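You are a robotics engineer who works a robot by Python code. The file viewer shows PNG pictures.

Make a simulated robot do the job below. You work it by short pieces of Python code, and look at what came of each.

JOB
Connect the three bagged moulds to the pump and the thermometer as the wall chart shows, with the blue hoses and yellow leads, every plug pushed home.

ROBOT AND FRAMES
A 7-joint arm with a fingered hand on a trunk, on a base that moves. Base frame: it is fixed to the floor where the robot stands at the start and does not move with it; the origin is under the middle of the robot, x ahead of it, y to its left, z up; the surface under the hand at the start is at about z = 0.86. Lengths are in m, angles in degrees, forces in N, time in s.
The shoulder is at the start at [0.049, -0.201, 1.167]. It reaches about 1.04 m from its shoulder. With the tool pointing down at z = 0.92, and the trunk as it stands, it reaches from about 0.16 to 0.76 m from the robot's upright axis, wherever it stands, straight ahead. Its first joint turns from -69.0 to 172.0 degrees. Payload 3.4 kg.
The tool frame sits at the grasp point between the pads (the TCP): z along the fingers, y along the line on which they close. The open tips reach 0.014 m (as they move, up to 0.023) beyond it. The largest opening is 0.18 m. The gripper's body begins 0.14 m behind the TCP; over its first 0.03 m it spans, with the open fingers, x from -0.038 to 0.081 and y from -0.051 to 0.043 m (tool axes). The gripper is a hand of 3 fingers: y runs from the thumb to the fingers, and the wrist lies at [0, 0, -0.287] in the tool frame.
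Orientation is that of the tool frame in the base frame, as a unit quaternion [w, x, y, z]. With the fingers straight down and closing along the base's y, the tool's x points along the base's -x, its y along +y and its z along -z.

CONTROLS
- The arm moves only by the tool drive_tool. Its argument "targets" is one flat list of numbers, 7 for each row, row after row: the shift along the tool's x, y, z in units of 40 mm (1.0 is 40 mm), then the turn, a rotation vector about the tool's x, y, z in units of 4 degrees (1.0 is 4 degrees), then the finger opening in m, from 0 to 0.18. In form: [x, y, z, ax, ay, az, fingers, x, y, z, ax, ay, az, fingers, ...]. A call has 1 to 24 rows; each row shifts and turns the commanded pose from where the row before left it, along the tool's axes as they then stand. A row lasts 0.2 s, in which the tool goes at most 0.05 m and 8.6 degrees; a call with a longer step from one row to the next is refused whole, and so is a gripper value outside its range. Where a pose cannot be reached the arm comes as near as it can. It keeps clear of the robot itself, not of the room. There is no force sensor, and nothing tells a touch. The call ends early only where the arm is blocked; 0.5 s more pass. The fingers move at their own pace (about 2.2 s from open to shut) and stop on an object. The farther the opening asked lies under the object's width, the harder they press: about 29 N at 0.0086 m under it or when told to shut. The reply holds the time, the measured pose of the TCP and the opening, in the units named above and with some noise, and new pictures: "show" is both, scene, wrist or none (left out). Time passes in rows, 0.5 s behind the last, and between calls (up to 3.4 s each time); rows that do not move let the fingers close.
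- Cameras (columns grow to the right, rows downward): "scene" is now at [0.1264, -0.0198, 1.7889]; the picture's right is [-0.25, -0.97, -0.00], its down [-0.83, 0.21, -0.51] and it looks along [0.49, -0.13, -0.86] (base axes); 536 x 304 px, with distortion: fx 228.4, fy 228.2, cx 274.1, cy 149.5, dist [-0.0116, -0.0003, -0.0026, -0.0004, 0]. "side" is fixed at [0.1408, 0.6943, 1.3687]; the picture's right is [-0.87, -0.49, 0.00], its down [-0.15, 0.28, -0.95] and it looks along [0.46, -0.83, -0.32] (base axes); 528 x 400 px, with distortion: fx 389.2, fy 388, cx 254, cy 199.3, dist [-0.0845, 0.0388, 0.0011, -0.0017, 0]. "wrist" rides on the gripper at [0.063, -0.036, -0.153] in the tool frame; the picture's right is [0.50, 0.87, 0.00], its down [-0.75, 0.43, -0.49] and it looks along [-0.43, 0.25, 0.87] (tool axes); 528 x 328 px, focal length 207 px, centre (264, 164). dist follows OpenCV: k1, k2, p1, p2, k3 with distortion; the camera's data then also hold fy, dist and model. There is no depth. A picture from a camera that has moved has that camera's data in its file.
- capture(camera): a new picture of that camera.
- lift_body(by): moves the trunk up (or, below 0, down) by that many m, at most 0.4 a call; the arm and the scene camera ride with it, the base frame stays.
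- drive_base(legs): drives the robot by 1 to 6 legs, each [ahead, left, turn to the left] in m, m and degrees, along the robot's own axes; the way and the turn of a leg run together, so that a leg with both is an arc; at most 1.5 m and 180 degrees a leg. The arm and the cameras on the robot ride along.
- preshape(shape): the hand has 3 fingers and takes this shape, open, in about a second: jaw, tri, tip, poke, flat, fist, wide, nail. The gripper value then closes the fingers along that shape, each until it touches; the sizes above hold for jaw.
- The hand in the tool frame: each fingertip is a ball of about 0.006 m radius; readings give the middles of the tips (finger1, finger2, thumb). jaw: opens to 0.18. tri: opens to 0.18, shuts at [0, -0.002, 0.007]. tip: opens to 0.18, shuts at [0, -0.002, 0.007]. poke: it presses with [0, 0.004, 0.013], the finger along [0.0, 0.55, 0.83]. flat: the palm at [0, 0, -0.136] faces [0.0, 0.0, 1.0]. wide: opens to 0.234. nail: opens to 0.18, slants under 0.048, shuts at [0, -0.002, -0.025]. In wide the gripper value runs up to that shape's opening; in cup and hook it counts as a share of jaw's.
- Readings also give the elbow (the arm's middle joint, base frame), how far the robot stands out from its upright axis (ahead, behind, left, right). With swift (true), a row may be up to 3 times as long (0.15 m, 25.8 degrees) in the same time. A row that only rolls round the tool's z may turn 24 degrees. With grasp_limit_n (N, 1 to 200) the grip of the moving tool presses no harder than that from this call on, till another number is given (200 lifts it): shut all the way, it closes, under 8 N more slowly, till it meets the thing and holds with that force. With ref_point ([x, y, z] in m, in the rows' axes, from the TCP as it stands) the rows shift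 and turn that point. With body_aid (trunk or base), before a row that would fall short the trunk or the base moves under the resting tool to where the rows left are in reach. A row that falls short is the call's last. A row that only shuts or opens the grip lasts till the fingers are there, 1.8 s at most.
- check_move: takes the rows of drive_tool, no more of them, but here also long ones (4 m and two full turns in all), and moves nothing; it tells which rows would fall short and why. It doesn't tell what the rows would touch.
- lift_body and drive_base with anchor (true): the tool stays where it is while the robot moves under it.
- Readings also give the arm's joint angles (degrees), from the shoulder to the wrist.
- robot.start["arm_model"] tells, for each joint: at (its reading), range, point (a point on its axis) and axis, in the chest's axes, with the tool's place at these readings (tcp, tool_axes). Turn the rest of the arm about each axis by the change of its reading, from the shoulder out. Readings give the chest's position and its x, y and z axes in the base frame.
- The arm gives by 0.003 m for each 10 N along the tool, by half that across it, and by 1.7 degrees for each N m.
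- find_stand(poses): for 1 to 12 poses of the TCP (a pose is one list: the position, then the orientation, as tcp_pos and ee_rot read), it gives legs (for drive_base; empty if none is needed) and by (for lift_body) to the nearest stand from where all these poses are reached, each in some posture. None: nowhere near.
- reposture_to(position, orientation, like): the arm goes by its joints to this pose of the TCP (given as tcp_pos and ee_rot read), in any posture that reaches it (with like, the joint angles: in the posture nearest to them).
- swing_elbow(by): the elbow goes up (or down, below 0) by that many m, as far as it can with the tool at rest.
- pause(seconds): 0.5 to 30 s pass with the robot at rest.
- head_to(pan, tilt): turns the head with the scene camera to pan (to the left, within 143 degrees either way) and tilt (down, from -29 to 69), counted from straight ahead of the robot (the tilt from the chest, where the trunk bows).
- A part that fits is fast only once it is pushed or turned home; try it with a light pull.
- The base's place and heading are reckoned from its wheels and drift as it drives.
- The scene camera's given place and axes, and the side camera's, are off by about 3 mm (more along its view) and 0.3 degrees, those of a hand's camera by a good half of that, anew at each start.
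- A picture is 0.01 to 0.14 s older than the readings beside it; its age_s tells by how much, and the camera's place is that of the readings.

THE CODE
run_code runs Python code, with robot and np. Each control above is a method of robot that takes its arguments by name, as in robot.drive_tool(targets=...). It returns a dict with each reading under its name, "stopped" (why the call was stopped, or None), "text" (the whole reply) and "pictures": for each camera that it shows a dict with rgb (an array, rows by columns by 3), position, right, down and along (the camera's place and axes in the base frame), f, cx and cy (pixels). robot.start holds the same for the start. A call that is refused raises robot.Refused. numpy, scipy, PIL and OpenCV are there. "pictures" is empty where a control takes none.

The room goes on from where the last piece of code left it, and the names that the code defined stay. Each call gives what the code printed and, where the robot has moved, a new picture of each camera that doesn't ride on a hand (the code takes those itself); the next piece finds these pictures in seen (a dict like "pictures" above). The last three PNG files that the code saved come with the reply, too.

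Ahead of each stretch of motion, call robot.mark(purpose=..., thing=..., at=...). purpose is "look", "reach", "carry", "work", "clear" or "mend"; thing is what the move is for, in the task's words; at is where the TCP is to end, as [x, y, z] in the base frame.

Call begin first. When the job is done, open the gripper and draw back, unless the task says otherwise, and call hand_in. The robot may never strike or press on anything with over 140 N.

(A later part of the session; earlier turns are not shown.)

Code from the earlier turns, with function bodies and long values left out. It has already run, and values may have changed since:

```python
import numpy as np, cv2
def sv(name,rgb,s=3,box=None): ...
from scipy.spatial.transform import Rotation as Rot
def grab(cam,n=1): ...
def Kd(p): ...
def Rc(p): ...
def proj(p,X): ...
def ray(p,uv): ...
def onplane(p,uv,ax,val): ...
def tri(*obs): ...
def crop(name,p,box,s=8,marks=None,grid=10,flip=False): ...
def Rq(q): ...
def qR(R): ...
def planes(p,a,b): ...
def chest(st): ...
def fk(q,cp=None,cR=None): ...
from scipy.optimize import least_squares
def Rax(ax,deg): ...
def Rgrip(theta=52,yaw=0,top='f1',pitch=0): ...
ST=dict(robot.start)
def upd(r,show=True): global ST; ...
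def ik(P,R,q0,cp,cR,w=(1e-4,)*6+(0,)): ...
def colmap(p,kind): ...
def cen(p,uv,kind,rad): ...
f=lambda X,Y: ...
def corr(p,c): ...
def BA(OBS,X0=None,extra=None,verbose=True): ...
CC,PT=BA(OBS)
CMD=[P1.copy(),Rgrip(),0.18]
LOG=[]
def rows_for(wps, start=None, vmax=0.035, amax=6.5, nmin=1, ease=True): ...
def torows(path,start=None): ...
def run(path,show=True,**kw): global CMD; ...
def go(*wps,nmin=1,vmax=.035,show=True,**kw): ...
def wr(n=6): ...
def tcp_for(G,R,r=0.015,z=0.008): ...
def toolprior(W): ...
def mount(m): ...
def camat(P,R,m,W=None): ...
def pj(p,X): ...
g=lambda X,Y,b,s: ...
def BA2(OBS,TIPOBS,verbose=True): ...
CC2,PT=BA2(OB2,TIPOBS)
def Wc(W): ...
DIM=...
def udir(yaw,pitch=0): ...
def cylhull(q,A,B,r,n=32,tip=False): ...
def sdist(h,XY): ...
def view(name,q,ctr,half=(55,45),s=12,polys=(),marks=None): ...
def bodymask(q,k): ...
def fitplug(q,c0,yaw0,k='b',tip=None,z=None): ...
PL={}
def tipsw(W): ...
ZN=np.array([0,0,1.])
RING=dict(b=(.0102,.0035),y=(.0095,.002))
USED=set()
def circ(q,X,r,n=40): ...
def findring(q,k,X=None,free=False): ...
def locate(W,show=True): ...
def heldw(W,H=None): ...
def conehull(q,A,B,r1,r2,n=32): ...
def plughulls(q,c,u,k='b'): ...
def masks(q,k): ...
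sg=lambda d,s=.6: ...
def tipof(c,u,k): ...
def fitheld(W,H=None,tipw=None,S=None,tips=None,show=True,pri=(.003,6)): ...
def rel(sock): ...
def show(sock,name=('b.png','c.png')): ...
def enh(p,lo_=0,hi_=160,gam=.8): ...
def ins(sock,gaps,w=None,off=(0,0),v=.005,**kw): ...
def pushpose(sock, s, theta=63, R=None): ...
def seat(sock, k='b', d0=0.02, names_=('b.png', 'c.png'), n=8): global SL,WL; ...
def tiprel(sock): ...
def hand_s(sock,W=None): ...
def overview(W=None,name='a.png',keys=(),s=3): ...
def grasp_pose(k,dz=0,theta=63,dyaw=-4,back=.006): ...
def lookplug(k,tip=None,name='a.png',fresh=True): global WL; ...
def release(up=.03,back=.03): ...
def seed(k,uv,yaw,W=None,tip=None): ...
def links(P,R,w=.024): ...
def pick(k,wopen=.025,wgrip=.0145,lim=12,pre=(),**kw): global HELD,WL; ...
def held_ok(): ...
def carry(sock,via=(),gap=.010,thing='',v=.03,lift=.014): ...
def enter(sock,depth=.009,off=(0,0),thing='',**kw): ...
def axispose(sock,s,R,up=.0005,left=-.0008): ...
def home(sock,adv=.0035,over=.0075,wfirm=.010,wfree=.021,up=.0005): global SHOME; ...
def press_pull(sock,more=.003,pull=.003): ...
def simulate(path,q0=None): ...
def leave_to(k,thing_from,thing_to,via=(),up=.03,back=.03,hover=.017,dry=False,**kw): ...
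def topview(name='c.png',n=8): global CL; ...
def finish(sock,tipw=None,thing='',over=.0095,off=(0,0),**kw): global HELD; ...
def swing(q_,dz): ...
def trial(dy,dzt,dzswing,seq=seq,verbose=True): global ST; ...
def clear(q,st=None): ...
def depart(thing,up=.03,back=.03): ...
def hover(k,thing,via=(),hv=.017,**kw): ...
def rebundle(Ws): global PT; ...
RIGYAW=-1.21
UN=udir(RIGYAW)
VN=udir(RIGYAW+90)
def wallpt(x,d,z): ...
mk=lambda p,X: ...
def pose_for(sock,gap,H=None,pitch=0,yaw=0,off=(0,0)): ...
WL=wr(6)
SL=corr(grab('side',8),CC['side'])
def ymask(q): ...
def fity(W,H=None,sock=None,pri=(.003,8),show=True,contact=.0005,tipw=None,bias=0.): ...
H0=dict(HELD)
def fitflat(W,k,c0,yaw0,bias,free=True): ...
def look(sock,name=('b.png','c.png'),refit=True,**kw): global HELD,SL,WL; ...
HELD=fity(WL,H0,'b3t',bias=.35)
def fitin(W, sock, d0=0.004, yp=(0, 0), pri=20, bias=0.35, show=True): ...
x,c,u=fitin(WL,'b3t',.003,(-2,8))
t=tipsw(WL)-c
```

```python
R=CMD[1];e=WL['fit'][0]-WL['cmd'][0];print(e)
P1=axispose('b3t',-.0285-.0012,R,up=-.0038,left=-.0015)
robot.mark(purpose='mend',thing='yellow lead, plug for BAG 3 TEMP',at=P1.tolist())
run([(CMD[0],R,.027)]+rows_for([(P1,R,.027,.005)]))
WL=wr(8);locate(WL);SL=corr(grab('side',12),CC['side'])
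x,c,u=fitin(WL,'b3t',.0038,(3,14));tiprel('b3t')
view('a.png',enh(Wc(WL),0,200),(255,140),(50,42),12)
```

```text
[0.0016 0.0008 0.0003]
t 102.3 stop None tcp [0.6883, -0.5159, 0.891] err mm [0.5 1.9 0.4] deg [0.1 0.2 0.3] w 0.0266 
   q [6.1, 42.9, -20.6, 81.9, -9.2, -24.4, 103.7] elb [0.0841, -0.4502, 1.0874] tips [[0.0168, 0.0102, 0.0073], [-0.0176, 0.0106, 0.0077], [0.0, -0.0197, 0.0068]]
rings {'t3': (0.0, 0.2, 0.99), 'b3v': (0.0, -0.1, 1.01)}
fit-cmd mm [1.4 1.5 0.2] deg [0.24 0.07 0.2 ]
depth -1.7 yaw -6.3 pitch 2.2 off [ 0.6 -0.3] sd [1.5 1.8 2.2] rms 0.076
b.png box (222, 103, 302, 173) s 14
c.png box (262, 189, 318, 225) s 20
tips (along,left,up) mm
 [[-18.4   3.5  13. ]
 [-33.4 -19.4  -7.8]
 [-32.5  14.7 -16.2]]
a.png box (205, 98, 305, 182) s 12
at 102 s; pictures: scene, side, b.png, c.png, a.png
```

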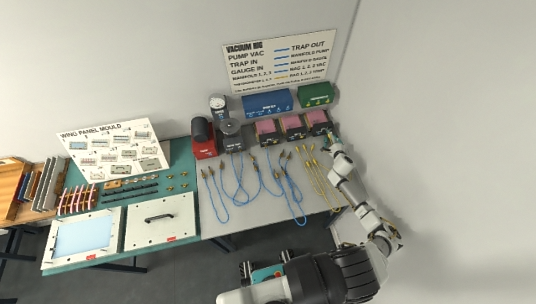

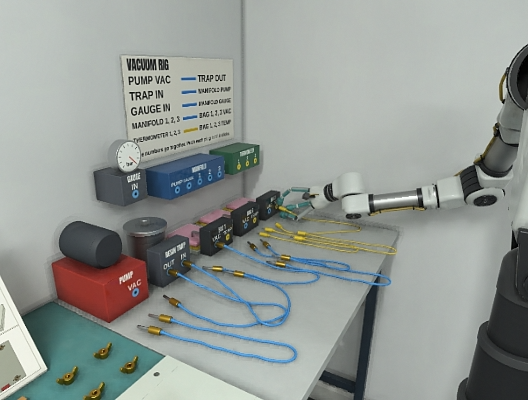

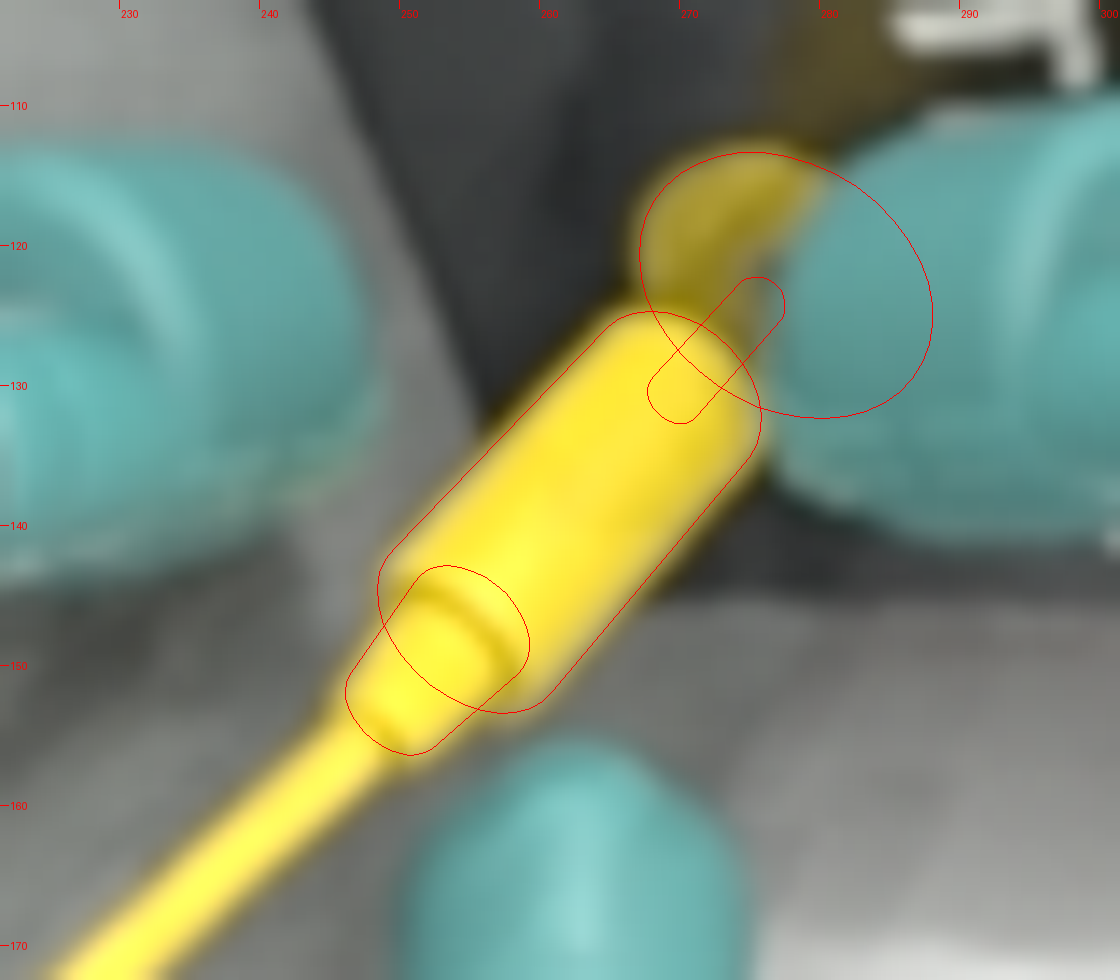

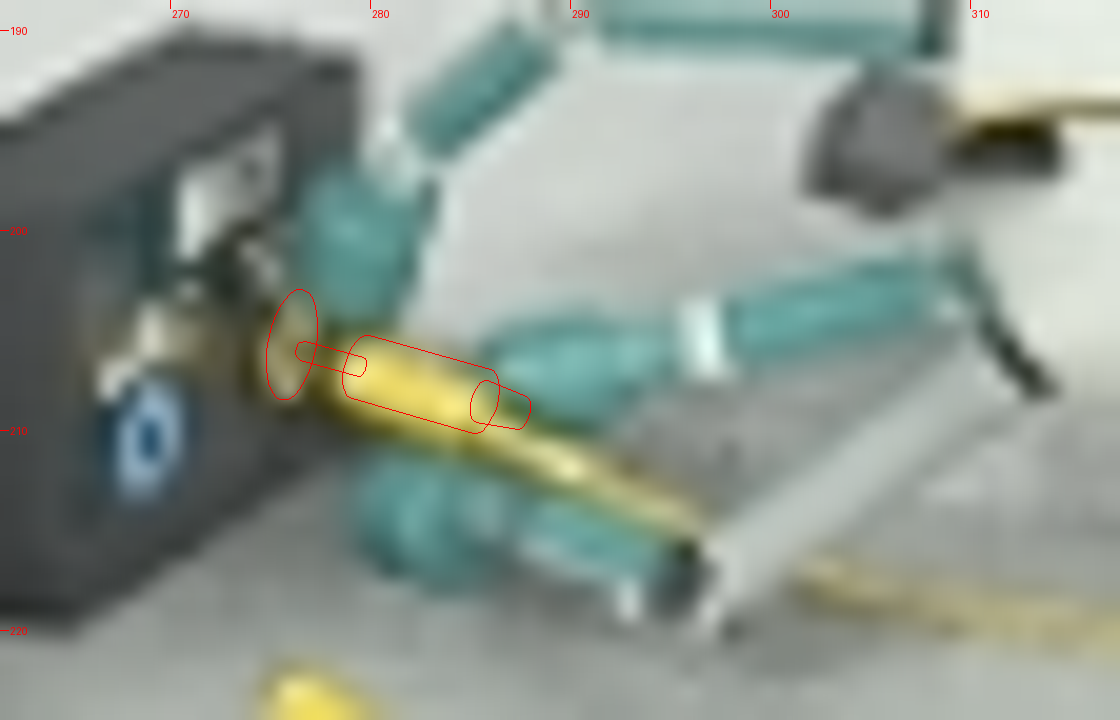

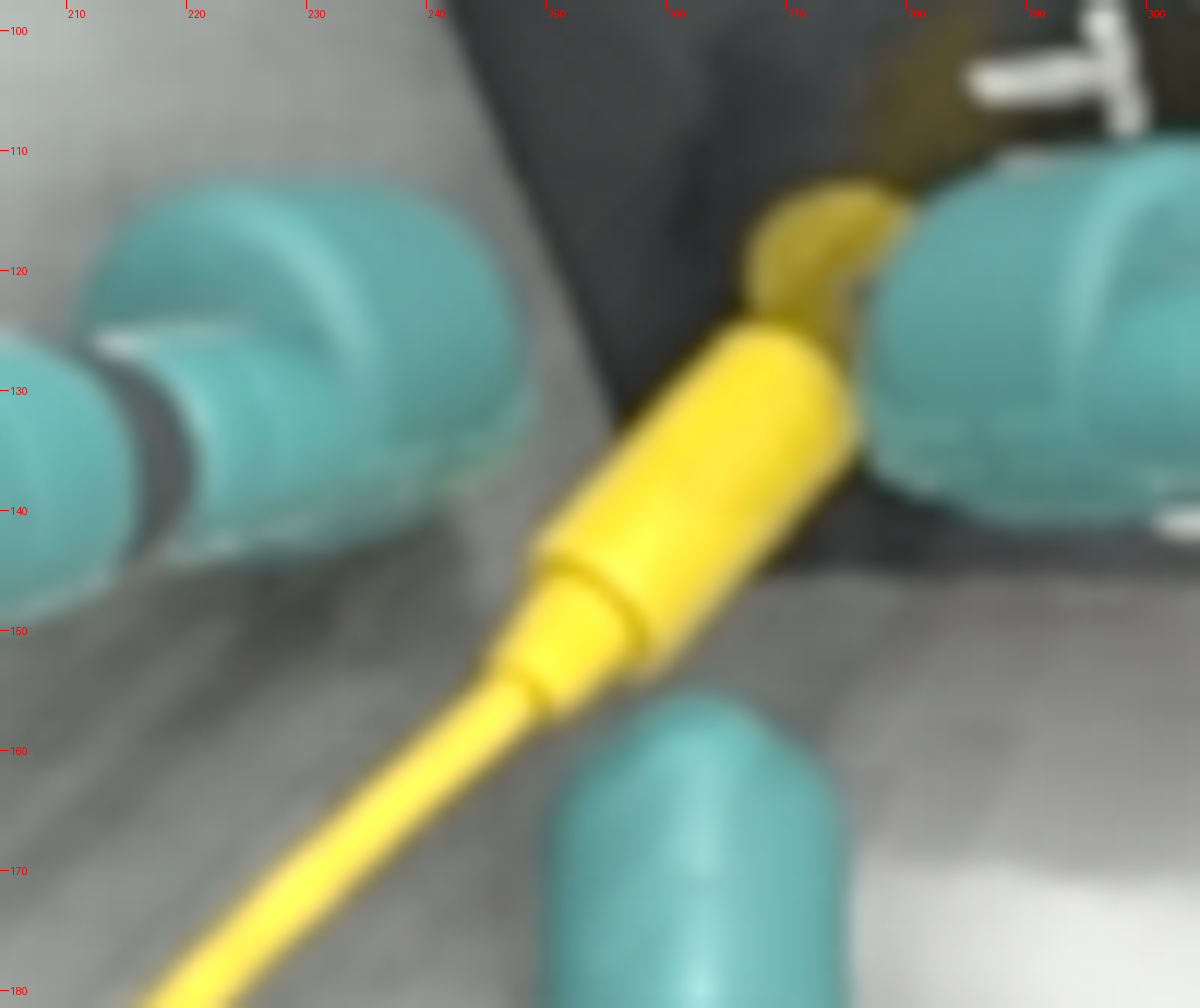

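```python
def sideterm(S,c0,u0,sock=None):
    I=S['f32'];Yv=np.maximum((I[...,0]+I[...,1])/2-I[...,2],-5);D=DIM['y'];uv=pj(S,c0)[0].astype(int);Y,X=np.mgrid[uv[1]-12:uv[1]+13,uv[0]-14:uv[0]+15];XY=np.c_[X.ravel(),Y.ravel()].astype(float)
    hs=plughulls(S,c0,u0,'y');sel=np.minimum(sdist(hs[0],XY),sdist(hs[2],XY))<2.6
    e=pj(S,[c0-u0*(D['L']/2+D['BL']*.8),c0]);dn=(e[1]-e[0])/np.linalg.norm(e[1]-e[0]);sel&=((XY-e[0])@dn>0)
    if sock: sel&=sdist(circ(S,PT[sock],RING['y'][0]),XY)>1.
    XY=XY[sel];y=Yv[Y,X].ravel()[sel];o=np.array([[a,b] for a in np.arange(-1.5,1.6,.5) for b in np.arange(-1.5,1.6,.5)]);wt=np.exp(-(o**2).sum(1)/2/.8**2);wt/=wt.sum();XYo=(XY[:,None]+o).reshape(-1,2)
    def term(c,u):
        hs=plughulls(S,c,u,'y');a=sg(np.minimum(sdist(hs[0],XYo),sdist(hs[2],XYo)),.15).reshape(len(XY),-1)@wt
        A=np.c_[a,np.ones_like(a)];k=np.linalg.lstsq(A,y,rcond=None)[0];return (A@k-y)/y.max()
    return term
def fitin(W,sock,d0=.004,yp=(0,0),pri=20,bias=.35,show=True,S=None,ws=8,so=.0004):
    D=DIM['y'];q=Wc(W);_,_,occ=masks(q,'y');m=ymask(q)
    def pose(x):
        u=udir(RIGYAW+x[1],x[2]);return PT[sock]+u*(x[0]-D['PL']-D['L']/2)+VN*x[3]+ZN*x[4],u
    x=np.array([d0,yp[0],yp[1],0,0.]);uv=pj(q,pose(x)[0])[0].astype(int);Y,X=np.mgrid[max(uv[1]-45,0):min(uv[1]+45,328),max(uv[0]-45,0):uv[0]+45];XY0=np.c_[X.ravel(),Y.ravel()].astype(float)
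    ok=~occ[Y,X].ravel()&(sdist(circ(q,PT[sock],RING['y'][0]),XY0)>.7)
    for it in range(3):
        c,u=pose(x);hs=plughulls(q,c,u,'y');sel=(np.minimum(sdist(hs[0],XY0),sdist(hs[2],XY0))<(5,2.5,2.5)[it])&ok
        e=pj(q,[c-u*(D['L']/2+D['BL']*.9),c]);dn=(e[1]-e[0])/np.linalg.norm(e[1]-e[0]);sel&=((XY0-e[0])@dn>0);XY=XY0[sel];mb=m[Y,X].ravel()[sel]
        st=sideterm(S,c,u,sock) if S else None
        def f(x):
            hs=plughulls(q,*pose(x),'y');return np.r_[(sg(np.minimum(sdist(hs[0],XY),sdist(hs[2],XY))+bias,(1,.7,.65)[it])*.97-mb)*3,x[1:3]/pri,x[3:]/so,st(*pose(x))*ws if st else []]
        s=least_squares(f,x,x_scale=[.001,1,1,.001,.001]);x=s.x
    sd=np.sqrt(np.diag(np.linalg.inv(s.jac.T@s.jac)));c,u=pose(x)
    if show:
        print('depth %.1f yaw %.1f pitch %.1f'%(x[0]*1e3,x[1],x[2]),'off',(x[3:]*1e3).round(1),'sd',(sd[:3]*[1e3,1,1]).round(1),'rms %.3f'%(np.sqrt(np.mean(s.fun[:len(mb)]**2))/3))
        view('b.png',enh(q,0,200),pj(q,c)[0],(40,35),14,polys=plughulls(q,c,u,'y')+[circ(q,PT[sock],RING['y'][0])])
        view('c.png',enh(SL,0,200),pj(SL,PT[sock])[0]+[14,2],(28,18),20,polys=plughulls(SL,c,u,'y')+[circ(SL,PT[sock],RING['y'][0])])
    return x,c,u
x,c,u=fitin(WL,'b3t',.003,(0,10),S=SL,so=.0007)
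t=tipsw(WL)-c;print('tip dist',(np.linalg.norm(t-np.outer(t@u,u),axis=1)*1e3).round(1),'along',(t@u*1e3).round(1),'centre rel',((c-PT['b3t'])*1e3).round(1))
```

```text
depth 2.5 yaw 1.1 pitch 10.7 off [ 0.8 -0.3] sd [0.4 1.1 1.2] rms 0.085
b.png box (222, 103, 302, 173) s 14
c.png box (262, 189, 318, 225) s 20
tip dist [16.8 19.5 17.4] along [  8.6 -10.5 -10.4] centre rel [-23.7   0.8  -4.8]
at 102 s; pictures: b.png, c.png
```

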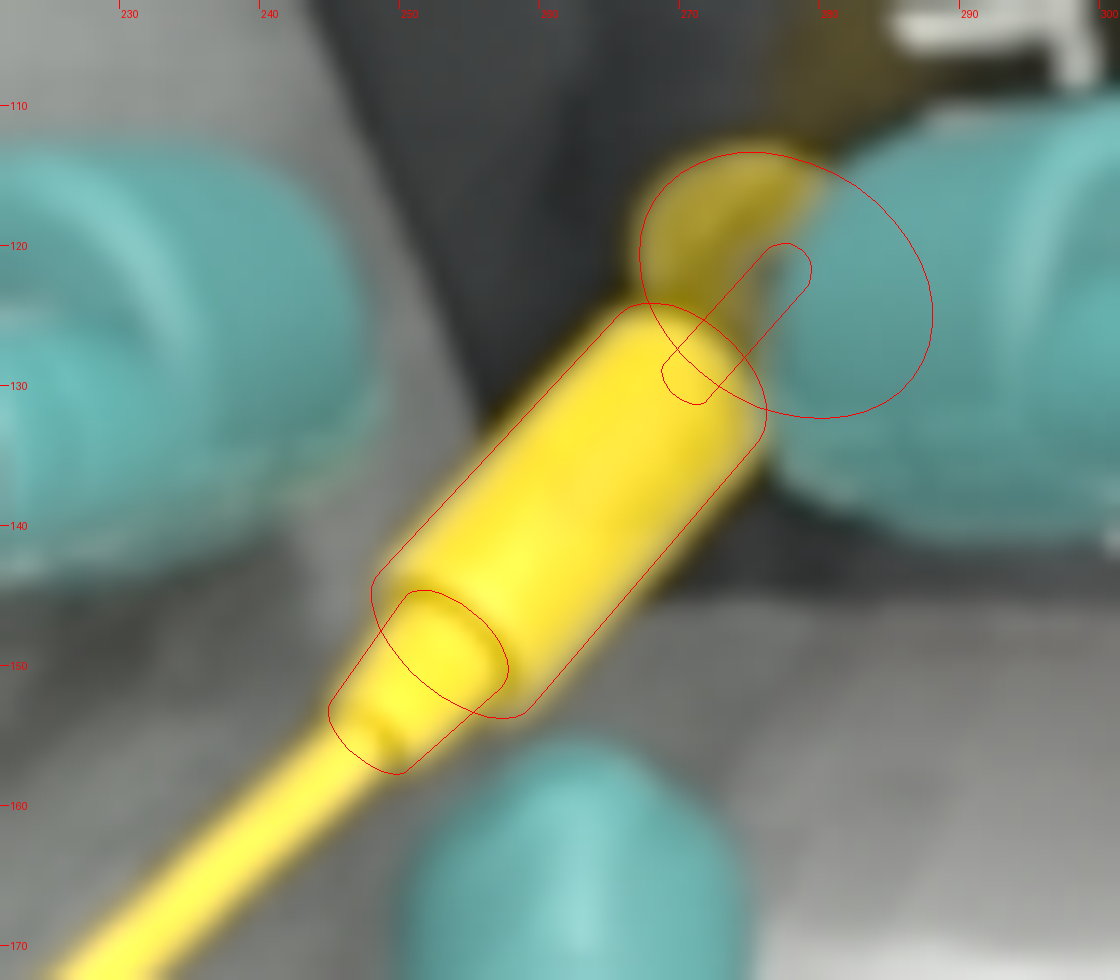

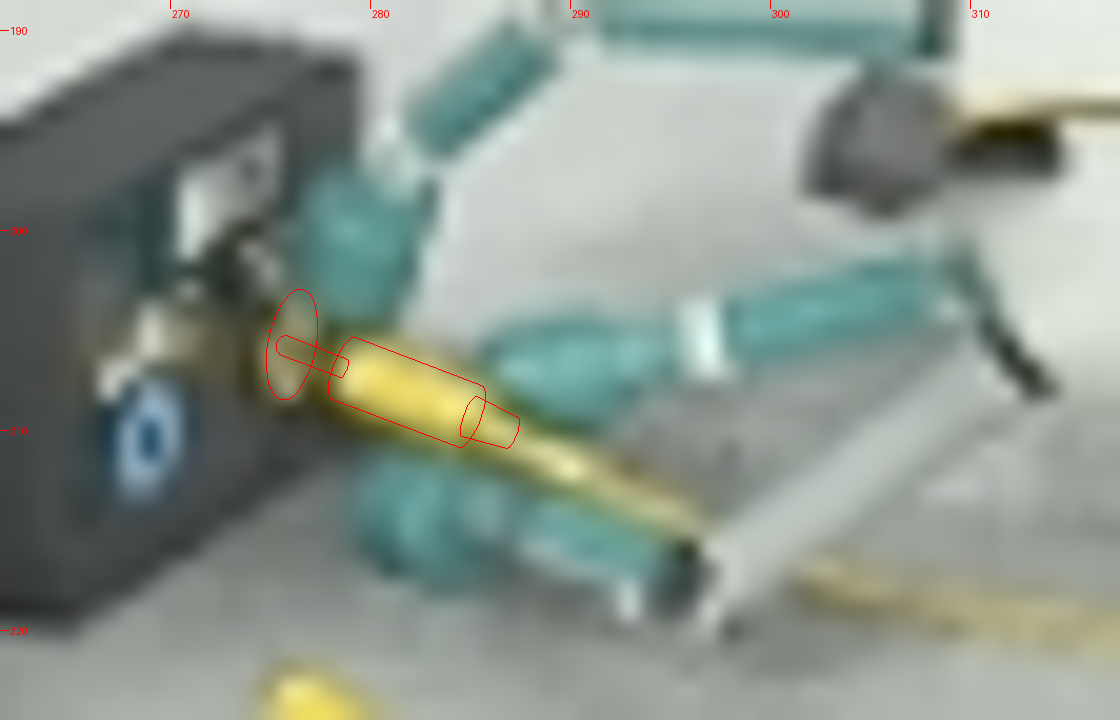

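```python
P2=CMD[0]+VN*.0009+UN*.001
run([(P2,R,.021),(P2,R,.021),(P2,R,.0105)],grasp_limit_n=200)
WL=wr(8);locate(WL);SL=corr(grab('side',12),CC['side'])
x,c,u=fitin(WL,'b3t',.0028,(1,9),S=None,so=.0007,pri=4);tiprel('b3t')
t=tipsw(WL)-c;print('tip dist',(np.linalg.norm(t-np.outer(t@u,u),axis=1)*1e3).round(1),'along',(t@u*1e3).round(1),'centre rel',((c-PT['b3t'])*1e3).round(1))
```

```text
t 103.9 stop None tcp [0.6886, -0.5154, 0.8909] err mm [-0.2  1.5  0.3] deg [0.1 0.2 0.3] w 0.0098 
   q [6.3, 42.8, -20.7, 81.8, -9.3, -24.4, 103.6] elb [0.0805, -0.4547, 1.0805] tips [[0.0046, 0.0019, 0.0051], [-0.0058, 0.0052, 0.0057], [0.0004, -0.0096, 0.0064]]
rings {'t3': (-0.0, 0.2, 0.99), 'b3v': (0.0, -0.2, 1.01)}
fit-cmd mm [0.8 1.  0.1] deg [0.18 0.05 0.11]
depth -4.4 yaw -8.5 pitch 4.1 off [ 1.7 -1. ] sd [3.  2.4 3.2] rms 0.160
b.png box (218, 103, 298, 173) s 14
c.png box (262, 189, 318, 225) s 20
tips (along,left,up) mm
 [[-27.1   2.4   1.2]
 [-30.6  -7.   -3.3]
 [-30.2   7.9  -9.4]]
tip dist [ 5.3 13.1  6.4] along [ 4.4  2.  -0.2] centre rel [-30.5   6.9  -3.2]
at 104 s; pictures: scene, side, b.png, c.png
```

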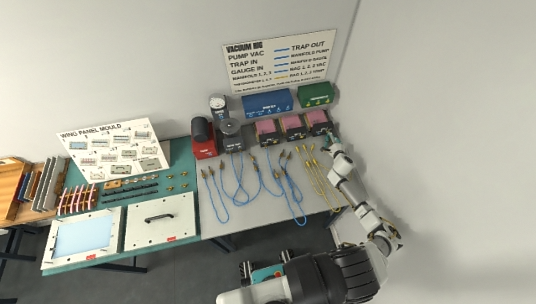

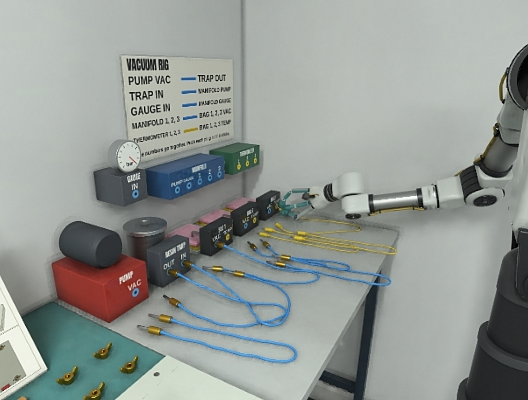

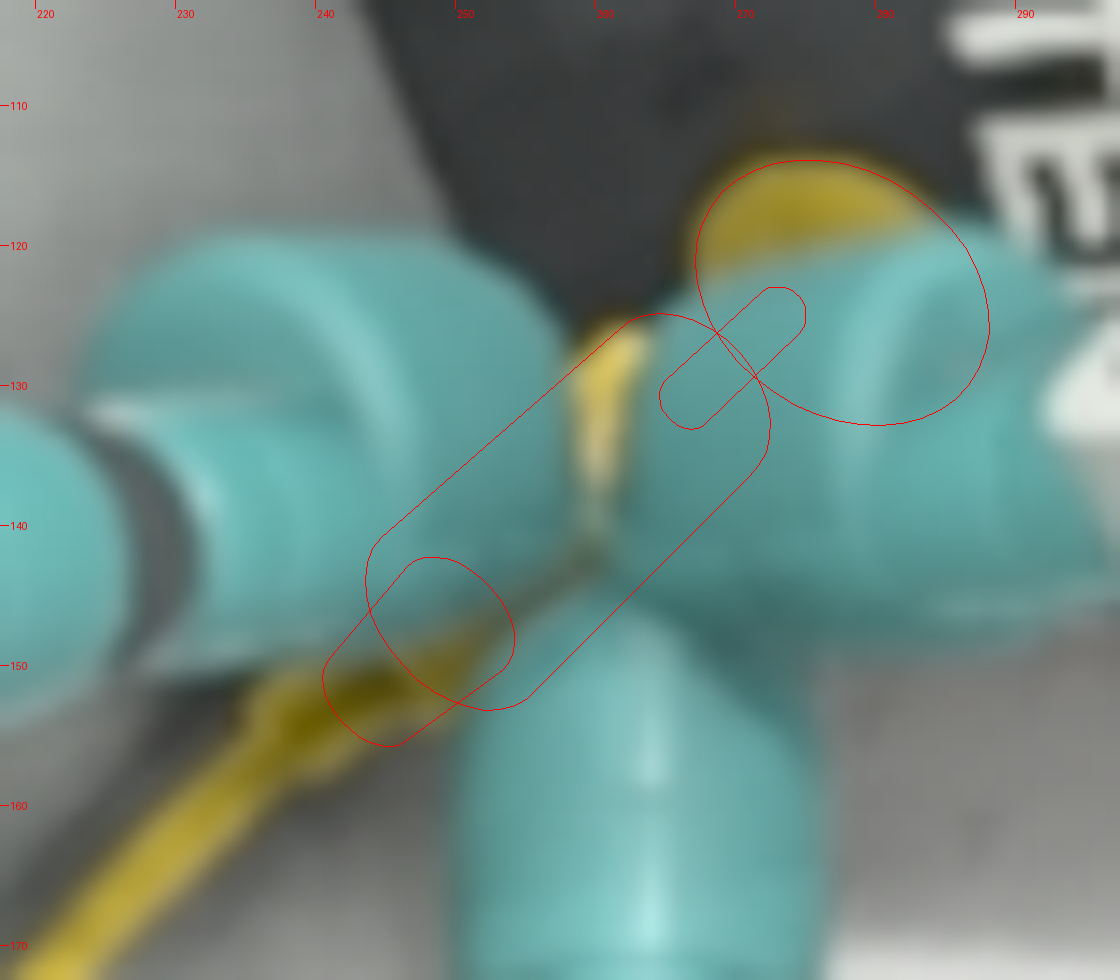

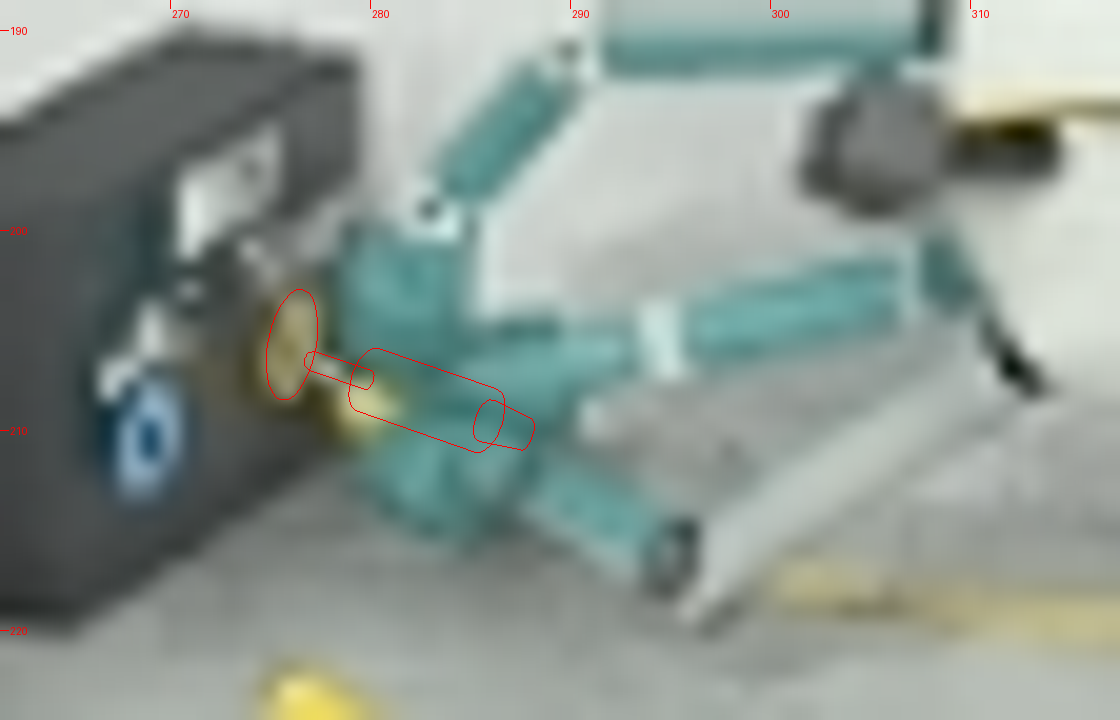

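```python
last=None
for W in LOG:
    s=W['st']
    if s['clock']==last: continue
    last=s['clock'];t=np.array(s['fingertips'])*1e3
    print('%.1f cmd %.4f w %.4f r'%(s['clock'],W['cmd'][2] if 'cmd' in W else -1,s['width']),np.hypot(t[:,0],t[:,1]).round(1),'ang',np.degrees(np.arctan2(t[:,1],t[:,0])).round(0),'z',t[:,2].round(1),'sep %.1f'%np.linalg.norm(t[1]-t[2]),'tcp',np.round(s['tcp_pos'],3))
print({k:v for k,v in ST.items() if k!='text'})
view('a.png',enh(Wc(WL),0,200),(240,170),(90,75),6);view('c.png',enh(SL,0,200),(290,210),(36,24),16)
```

```text
11.1 cmd 0.0300 w 0.0289 r [21.  21.2 21.6] ang [ 29. 151. -90.] z [7.3 6.6 7.4] sep 36.9 tcp [0.635 0.072 0.905]
12.4 cmd 0.0300 w 0.0290 r [21.4 21.2 21.6] ang [ 31. 151. -90.] z [6.7 6.6 7.4] sep 36.9 tcp [0.634 0.075 0.879]
13.7 cmd 0.0100 w 0.0129 r [1.8 8.3 8. ] ang [-49. 101. -87.] z [2.1 3.8 5.3] sep 16.3 tcp [0.634 0.075 0.879]
14.8 cmd 0.0300 w 0.0318 r [20.8 21.1 20. ] ang [ 30. 147. -89.] z [7.9 6.3 5.5] sep 36.3 tcp [0.634 0.074 0.88 ]
16.4 cmd 0.0000 w 0.0146 r [ 9.8 15.2 13.8] ang [ 33. 144. -89.] z [6.5 6.7 7.8] sep 26.0 tcp [0.633 0.073 0.877]
18.5 cmd 0.0000 w 0.0000 r [4.5 6.7 4. ] ang [ 47. 153. -89.] z [7.  7.9 8. ] sep 9.3 tcp [0.674 0.058 0.905]
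21.2 cmd 0.0145 w 0.0163 r [ 7.4 11.8 11.5] ang [ 29. 132. -93.] z [3.8 6.9 6.1] sep 21.6 tcp [0.632 0.071 0.876]
22.9 cmd 0.0145 w 0.0174 r [ 9.3 14.3 14.4] ang [ 26. 152. -93.] z [4.7 7.6 6.3] sep 24.3 tcp [0.636 0.071 0.89 ]
24.6 cmd 0.0145 w 0.0160 r [ 9.3 13.9 12.9] ang [ 26. 144. -90.] z [4.7 6.7 6.4] sep 23.8 tcp [0.677 0.057 0.904]
26.5 cmd 0.0145 w 0.0154 r [ 7.8 13.9 12.9] ang [ 31. 144. -90.] z [5.2 6.7 6.4] sep 23.8 tcp [0.697 0.058 0.902]
28.4 cmd 0.0145 w 0.0139 r [ 7.8 11.6 10.9] ang [ 31. 143. -91.] z [5.2 5.5 6.3] sep 20.1 tcp [0.721 0.058 0.902]
32.7 cmd 0.0060 w 0.0092 r [6.  8.3 8.7] ang [ 32. 151. -88.] z [5.6 6.5 6.2] sep 14.8 tcp [0.681 0.056 0.898]
34.2 cmd 0.0060 w 0.0100 r [ 2.9 10.7  8.7] ang [ 46. 155. -88.] z [3.3 5.7 6.2] sep 16.6 tcp [0.688 0.058 0.902]
35.7 cmd 0.0060 w 0.0094 r [ 2.  11.   6.8] ang [ 45. 153. -93.] z [2.7 7.  5.8] sep 15.3 tcp [0.69  0.057 0.902]
37.2 cmd 0.0060 w 0.0095 r [ 0.6 10.5  5.5] ang [171. 153. -91.] z [2.6 7.3 5.3] sep 13.9 tcp [0.69  0.059 0.903]
39.2 cmd 0.0280 w 0.0267 r [20.4 21.5 19.8] ang [ 29. 149. -91.] z [8.6 6.7 7.4] sep 35.9 tcp [0.702 0.057 0.898]
41.3 cmd 0.0110 w 0.0155 r [10.3 12.8 11. ] ang [ 32. 154. -90.] z [5.7 6.1 5.9] sep 20.3 tcp [0.703 0.057 0.901]
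42.4 cmd 0.0110 w 0.0156 r [10.3 12.  11.8] ang [ 32. 154. -86.] z [5.7 5.7 6.3] sep 20.7 tcp [0.711 0.056 0.899]
43.4 cmd 0.0110 w 0.0153 r [10.5 12.  11.8] ang [ 32. 154. -86.] z [6.1 5.7 6.3] sep 20.7 tcp [0.716 0.058 0.9  ]
44.5 cmd 0.0110 w 0.0167 r [ 7.2 14.2 11.3] ang [ 42. 155. -88.] z [4.6 5.5 6. ] sep 21.8 tcp [0.716 0.058 0.901]
46.0 cmd 0.0110 w 0.0165 r [ 8.5 13.4 11.3] ang [ 38. 153. -88.] z [4.9 6.1 6. ] sep 21.3 tcp [0.716 0.059 0.9  ]
49.6 cmd 0.0280 w 0.0294 r [19.6 20.6 20.7] ang [ 31. 151. -90.] z [7.3 6.7 6.9] sep 35.6 tcp [0.531 0.02  0.892]
52.0 cmd 0.0145 w 0.0095 r [4.  8.6 8.3] ang [ -3.  79. -85.] z [3.6 3.8 6. ] sep 17.0 tcp [0.53  0.02  0.878]
55.1 cmd 0.0260 w 0.0260 r [18.9 19.2 18.8] ang [ 32. 148. -88.] z [7.1 7.4 6.6] sep 33.5 tcp [0.606 0.019 0.879]
58.1 cmd 0.0145 w 0.0160 r [ 6.4 12.9 12.4] ang [ 26. 136. -90.] z [5.4 7.1 5.2] sep 23.4 tcp [0.558 0.016 0.874]
61.3 cmd 0.0145 w 0.0137 r [11.5 14.9 12.9] ang [ 29. 142. -88.] z [7.2 7.  8. ] sep 25.2 tcp [0.673 0.005 0.903]
62.9 cmd 0.0145 w 0.0136 r [11.5 15.9 12.9] ang [ 29. 145. -88.] z [7.2 7.8 8. ] sep 25.8 tcp [0.691 0.004 0.904]
66.5 cmd 0.0100 w 0.0157 r [ 9.3 12.7 11.4] ang [ 32. 152. -89.] z [5.2 7.1 5.8] sep 20.7 tcp [0.717 0.002 0.901]
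67.2 cmd 0.0100 w 0.0156 r [ 9.3 12.7 11.4] ang [ 32. 152. -89.] z [5.2 7.1 5.8] sep 20.7 tcp [0.718 0.003 0.9  ]
68.2 cmd 0.0100 w 0.0154 r [10.4 11.8 11.4] ang [ 30. 145. -89.] z [6.8 6.6 5.8] sep 20.7 tcp [0.717 0.002 0.901]
72.1 cmd 0.0280 w 0.0289 r [20.4 19.4 20. ] ang [ 29. 150. -89.] z [7.7 8.2 6.9] sep 34.4 tcp [ 0.661 -0.102  0.893]
74.6 cmd 0.0145 w 0.0174 r [ 6.4 12.7 13.4] ang [ 30. 140. -89.] z [4.4 6.1 6. ] sep 23.8 tcp [ 0.663 -0.104  0.876]
78.0 cmd 0.0145 w 0.0168 r [ 7.9 13.5 13.6] ang [ 31. 147. -91.] z [5.1 5.9 7.5] sep 23.8 tcp [ 0.67  -0.143  0.898]
79.9 cmd 0.0145 w 0.0156 r [ 6.2 13.1 13.6] ang [ 20. 145. -91.] z [5.1 6.9 7.5] sep 23.7 tcp [ 0.689 -0.142  0.899]
83.3 cmd 0.0100 w 0.0174 r [ 9.4 12.5 10.6] ang [ 40. 153. -93.] z [5.1 6.1 5.4] sep 19.5 tcp [ 0.715 -0.142  0.895]
83.9 cmd 0.0100 w 0.0174 r [ 9.4 12.5 10.6] ang [ 40. 153. -93.] z [5.1 6.1 5.4] sep 19.5 tcp [ 0.716 -0.142  0.895]
85.4 cmd 0.0100 w 0.0170 r [10.7 12.  10.6] ang [ 30. 151. -93.] z [5.3 6.5 5.4] sep 19.3 tcp [ 0.715 -0.142  0.894]
92.4 cmd 0.0260 w 0.0259 r [19.  19.7 19.8] ang [ 32. 150. -88.] z [6.7 7.4 7.6] sep 34.5 tcp [ 0.629 -0.432  0.89 ]
94.8 cmd 0.0120 w 0.0129 r [ 5.  11.2 11.6] ang [ 28. 131. -90.] z [4.3 5.8 6.1] sep 21.4 tcp [ 0.63  -0.434  0.875]
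98.6 cmd 0.0120 w 0.0145 r [11.5 12.9 12.4] ang [ 31. 148. -91.] z [6.6 7.2 7.1] sep 22.0 tcp [ 0.68  -0.513  0.9  ]
100.4 cmd 0.0120 w 0.0113 r [11.5 11.4 12. ] ang [ 31. 151. -93.] z [6.6 7.1 6.6] sep 19.9 tcp [ 0.696 -0.514  0.902]
102.3 cmd 0.0270 w 0.0266 r [19.7 20.5 19.7] ang [ 31. 149. -90.] z [7.3 7.7 6.8] sep 35.1 tcp [ 0.688 -0.516  0.891]
103.9 cmd 0.0105 w 0.0098 r [5.  7.8 9.6] ang [ 22. 138. -88.] z [5.1 5.7 6.4] sep 16.1 tcp [ 0.689 -0.515  0.891]
{'stopped': None, 'clock': 103.9, 'tcp_pos': [0.6886, -0.5154, 0.8909], 'ee_rot': [0.254, 0.817, 0.256, 0.45], 'width': 0.0098, 'shape': 'jaw', 'fingertips': [[0.0046, 0.0019, 0.0051], [-0.0058, 0.0052, 0.0057], [0.0004, -0.0096, 0.0064]], 'joint angles': [6.3, 42.8, -20.7, 81.8, -9.3, -24.4, 103.6], 'elbow': [0.0805, -0.4547, 1.0805], "joints allow a turn about the tool's z of": [270.0, -360.0], 'trunk travel left (down, up)': [-0.475, 0.067], 'robot x, y, heading': [0.0035, -0.001, -0.1], 'stands out': [0.705, 0.256, 0.238, 0.566], 'chest position': [0.0026, -0.007, 1.3701], 'chest axes': [[1.0, 0.0, -0.004], [0.0, 1.0, 0.0052], [0.004, -0.0052, 1.0]], 'head pan, tilt': [-14.4, 59.1]}
a.png box (150, 95, 330, 245) s 6
c.png box (254, 186, 326, 234) s 16
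at 104 s; pictures: a.png, c.png
```

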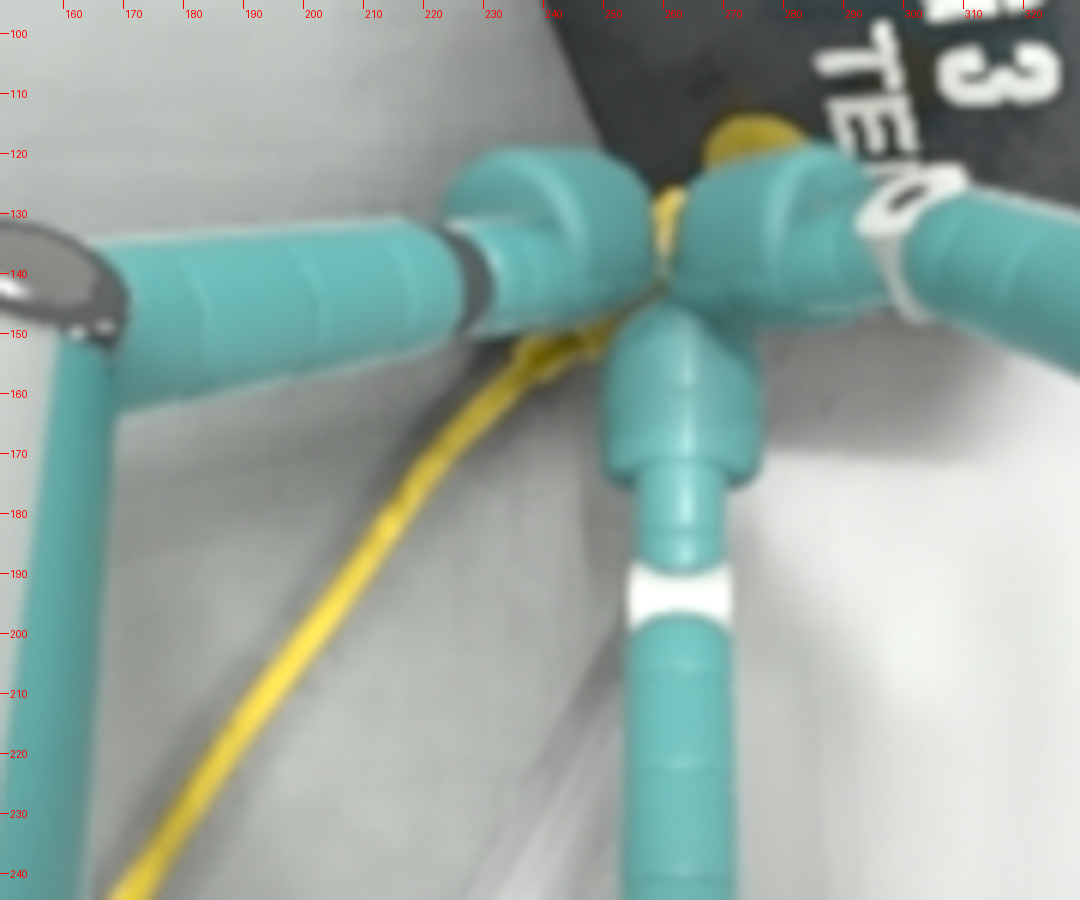

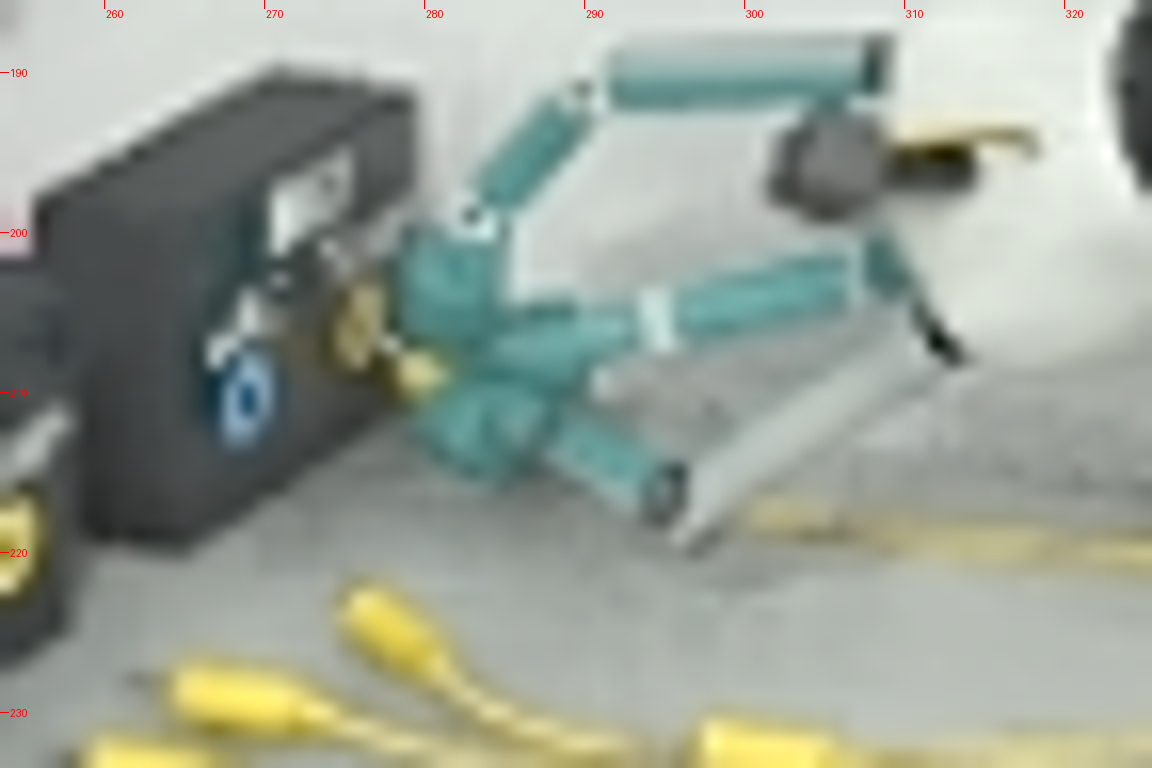

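```python
q=Wc(WL)
for st in ((.001,(0,28)),(.0,(-5,35))):
    x,c,u=fitin(WL,'b3t',st[0],st[1],S=None,so=.001,pri=40)
    t=tipsw(WL)-c;print('tip dist',(np.linalg.norm(t-np.outer(t@u,u),axis=1)*1e3).round(1),'along',(t@u*1e3).round(1),'centre rel',((c-PT['b3t'])*1e3).round(1),'rear z',(c-u*.013)[2],'boot z',(c-u*.0215)[2])
```

```text
depth -3.5 yaw -3.7 pitch 13.0 off [ 1.8 -0.9] sd [ 4.7  7.8 11.1] rms 0.118
b.png box (215, 105, 295, 175) s 14
c.png box (262, 189, 318, 225) s 20
tip dist [ 8.2 11.6  4.3] along [ 4.3  0.5 -1.4] centre rel [-29.3   4.4  -7.6] rear z 0.8806101941620035 boot z 0.8787033515482832
depth -3.7 yaw -3.8 pitch 13.1 off [ 1.9 -0.8] sd [3.9 6.  8.5] rms 0.115
b.png box (215, 105, 295, 175) s 14
c.png box (262, 189, 318, 225) s 20
tip dist [ 8.2 11.7  4.3] along [ 4.5  0.6 -1.3] centre rel [-29.5   4.4  -7.7] rear z 0.8805447934393782 boot z 0.8786184447644361
at 104 s; pictures: b.png, c.png
```

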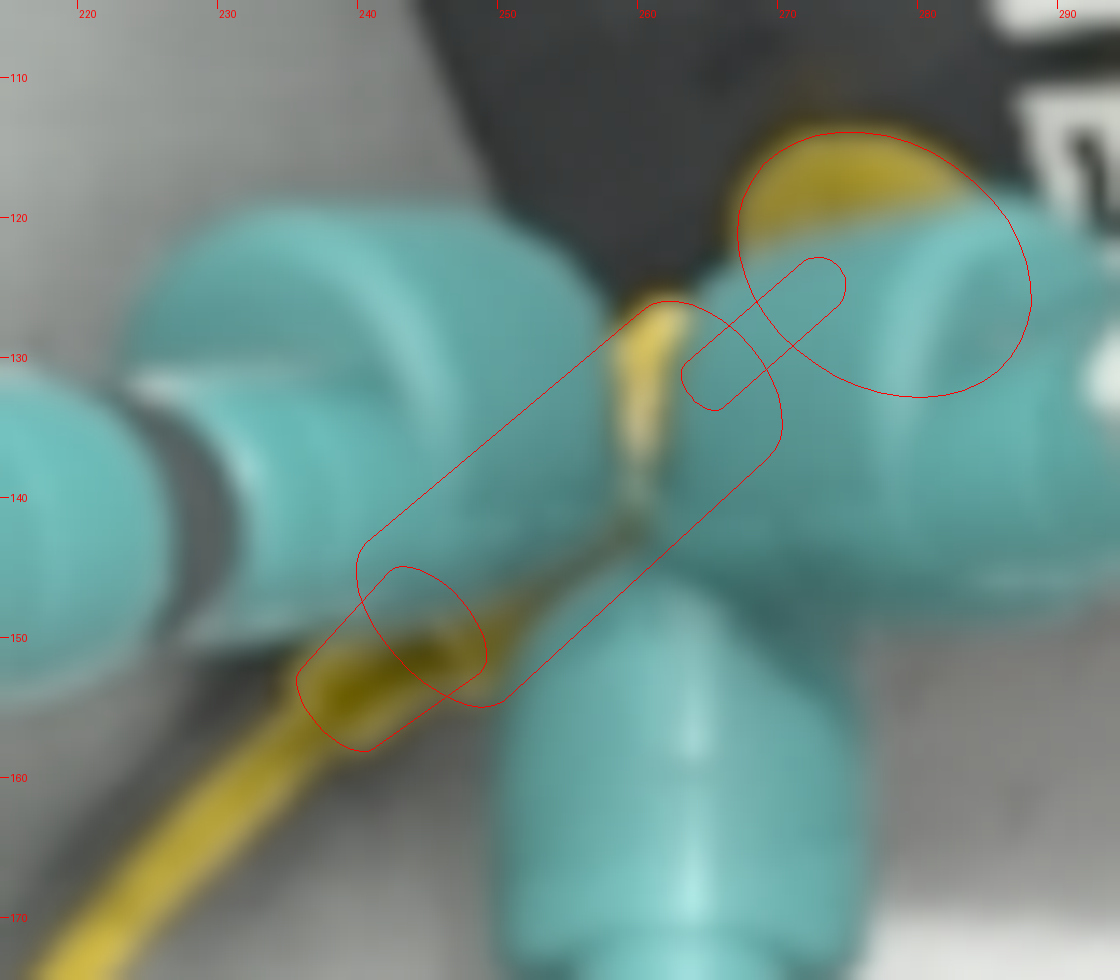

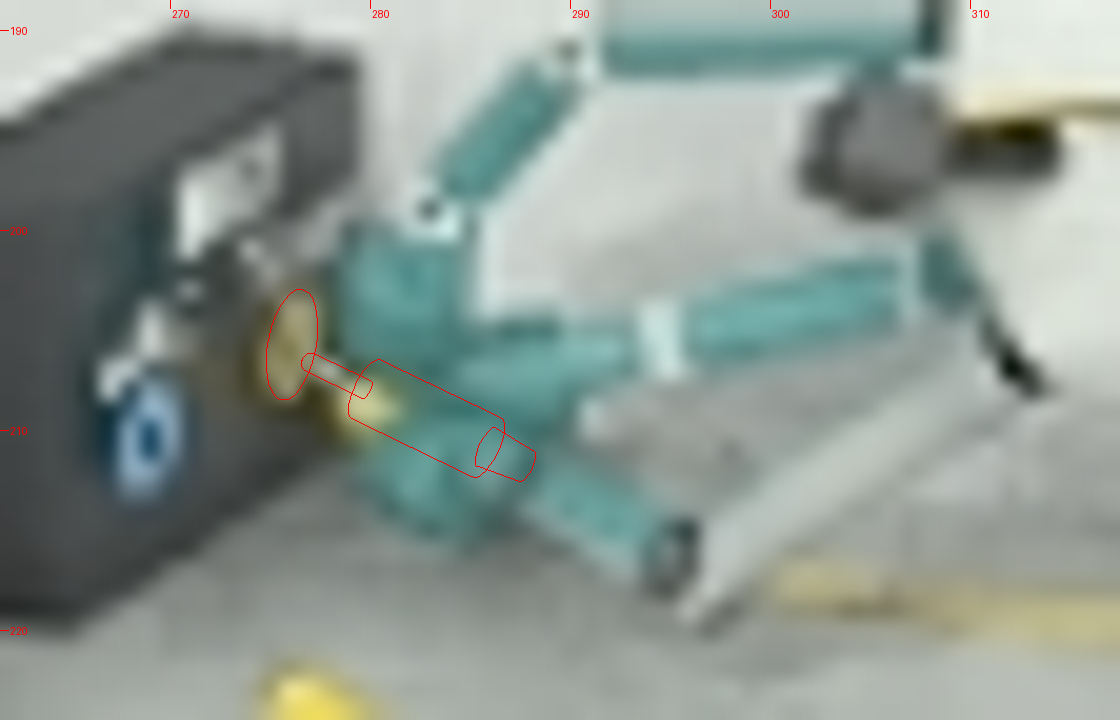

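```python
for y,yaw in ((-.518,-1),(-.518,-6),(-.515,-10),(-.505,-10),(-.5,-15)):
    PL['I1']=(np.array([.69,y,.866]),yaw);Pg,Rg=grasp_pose('I1',back=.005)
    qs_=simulate(rows_for([(Pg,Rg,.02)]));print(y,yaw,clear(qs_[-1]))
for th in (60,65,68,70):
    Rn=Rot.from_rotvec(-UN*np.radians(15)).as_matrix()@Rgrip(th,RIGYAW);Pn=axispose('b3t',-.02,Rn)
    qs_=simulate(rows_for([(Pn,Rn,.02)]));print(th,clear(qs_[-1]))
print(np.degrees(np.arccos(-CMD[1][2,2])),np.degrees(np.arctan2(CMD[1][1,2],CMD[1][0,2])))
```

```text
-0.518 -1 {'low': 0.043, 'ymin': -0.559, 'elbow': array([ 0.07, -0.46,  1.09]), 'q': array([  5.,  44., -20.,  79.,   1., -15., 108.])}
-0.518 -6 {'low': 0.042, 'ymin': -0.536, 'elbow': array([ 0.07, -0.44,  1.07]), 'q': array([  4.,  39., -15.,  80.,  -5., -20., 110.])}
-0.515 -10 {'low': 0.041, 'ymin': -0.515, 'elbow': array([ 0.07, -0.42,  1.05]), 'q': array([  4.,  34., -13.,  81., -10., -24., 111.])}
-0.505 -10 {'low': 0.041, 'ymin': -0.505, 'elbow': array([ 0.07, -0.41,  1.05]), 'q': array([  4.,  34., -13.,  82., -11., -25., 111.])}
-0.5 -15 {'low': 0.04, 'ymin': -0.478, 'elbow': array([ 0.08, -0.38,  1.03]), 'q': array([  5.,  28., -10.,  82., -17., -30., 113.])}
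60 {'low': 0.067, 'ymin': -0.545, 'elbow': array([ 0.09, -0.48,  1.1 ]), 'q': array([  9.,  47., -25.,  81.,  -3., -23., 102.])}
65 {'low': 0.043, 'ymin': -0.542, 'elbow': array([ 0.08, -0.45,  1.08]), 'q': array([  6.,  42., -19.,  78., -11., -15., 103.])}
68 {'low': 0.029, 'ymin': -0.546, 'elbow': array([ 0.08, -0.44,  1.07]), 'q': array([  5.,  38., -15.,  75., -16., -10., 102.])}
70 {'low': 0.02, 'ymin': -0.548, 'elbow': array([ 0.07, -0.43,  1.06]), 'q': array([  5.,  36., -12.,  74., -18.,  -7., 102.])}
62.41947356737649 -12.350781645040586
at 104 s; pictures: none, as the robot has not moved
```

```python
Rn=Rgrip(63,-9);P1=axispose('b3t',-.0315,Rn,up=-.008,left=-.001);P2=axispose('b3t',-.0345,Rn,up=-.0130,left=.0025)
robot.mark(purpose='mend',thing='yellow lead, plug for BAG 3 TEMP',at=P2.tolist())
run(rows_for([(P1,Rn,CMD[2],.004),(P2,Rn,CMD[2],.003)])+[(P2,Rn,CMD[2]),(P2+[0,0,.001],Rn,.025),(P2+[0,0,.001],Rn,.025)])
USED.discard('b3t');PL['I1']=(np.array([.696,-.5165,.866]),-5.)
lookplug('I1');SL=corr(grab('side',8),CC['side']);view('c.png',enh(SL,0,200),(290,210),(36,24),16,polys=plughulls(SL,PL['I1'][0],udir(PL['I1'][1]),'y'))
```

```text
t 106.5 stop None tcp [0.684, -0.5124, 0.8873] err mm [1.  1.7 5. ] deg [-0.6 -0.5  0.1] w 0.0256 
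   q [4.1, 40.7, -16.5, 81.9, -4.7, -20.3, 110.8] elb [0.0728, -0.4462, 1.0771] tips [[0.0163, 0.0096, 0.0066], [-0.0147, 0.0126, 0.006], [-0.0002, -0.019, 0.0072]]
I1 (array([ 0.7126, -0.4985,  0.866 ]), np.float64(-4.9999999999992575)) moved mm [16.6 18.   0. ]
a.png box (195, 71, 305, 155) s 11
c.png box (254, 186, 326, 234) s 16
at 107 s; pictures: scene, side, a.png, c.png
```

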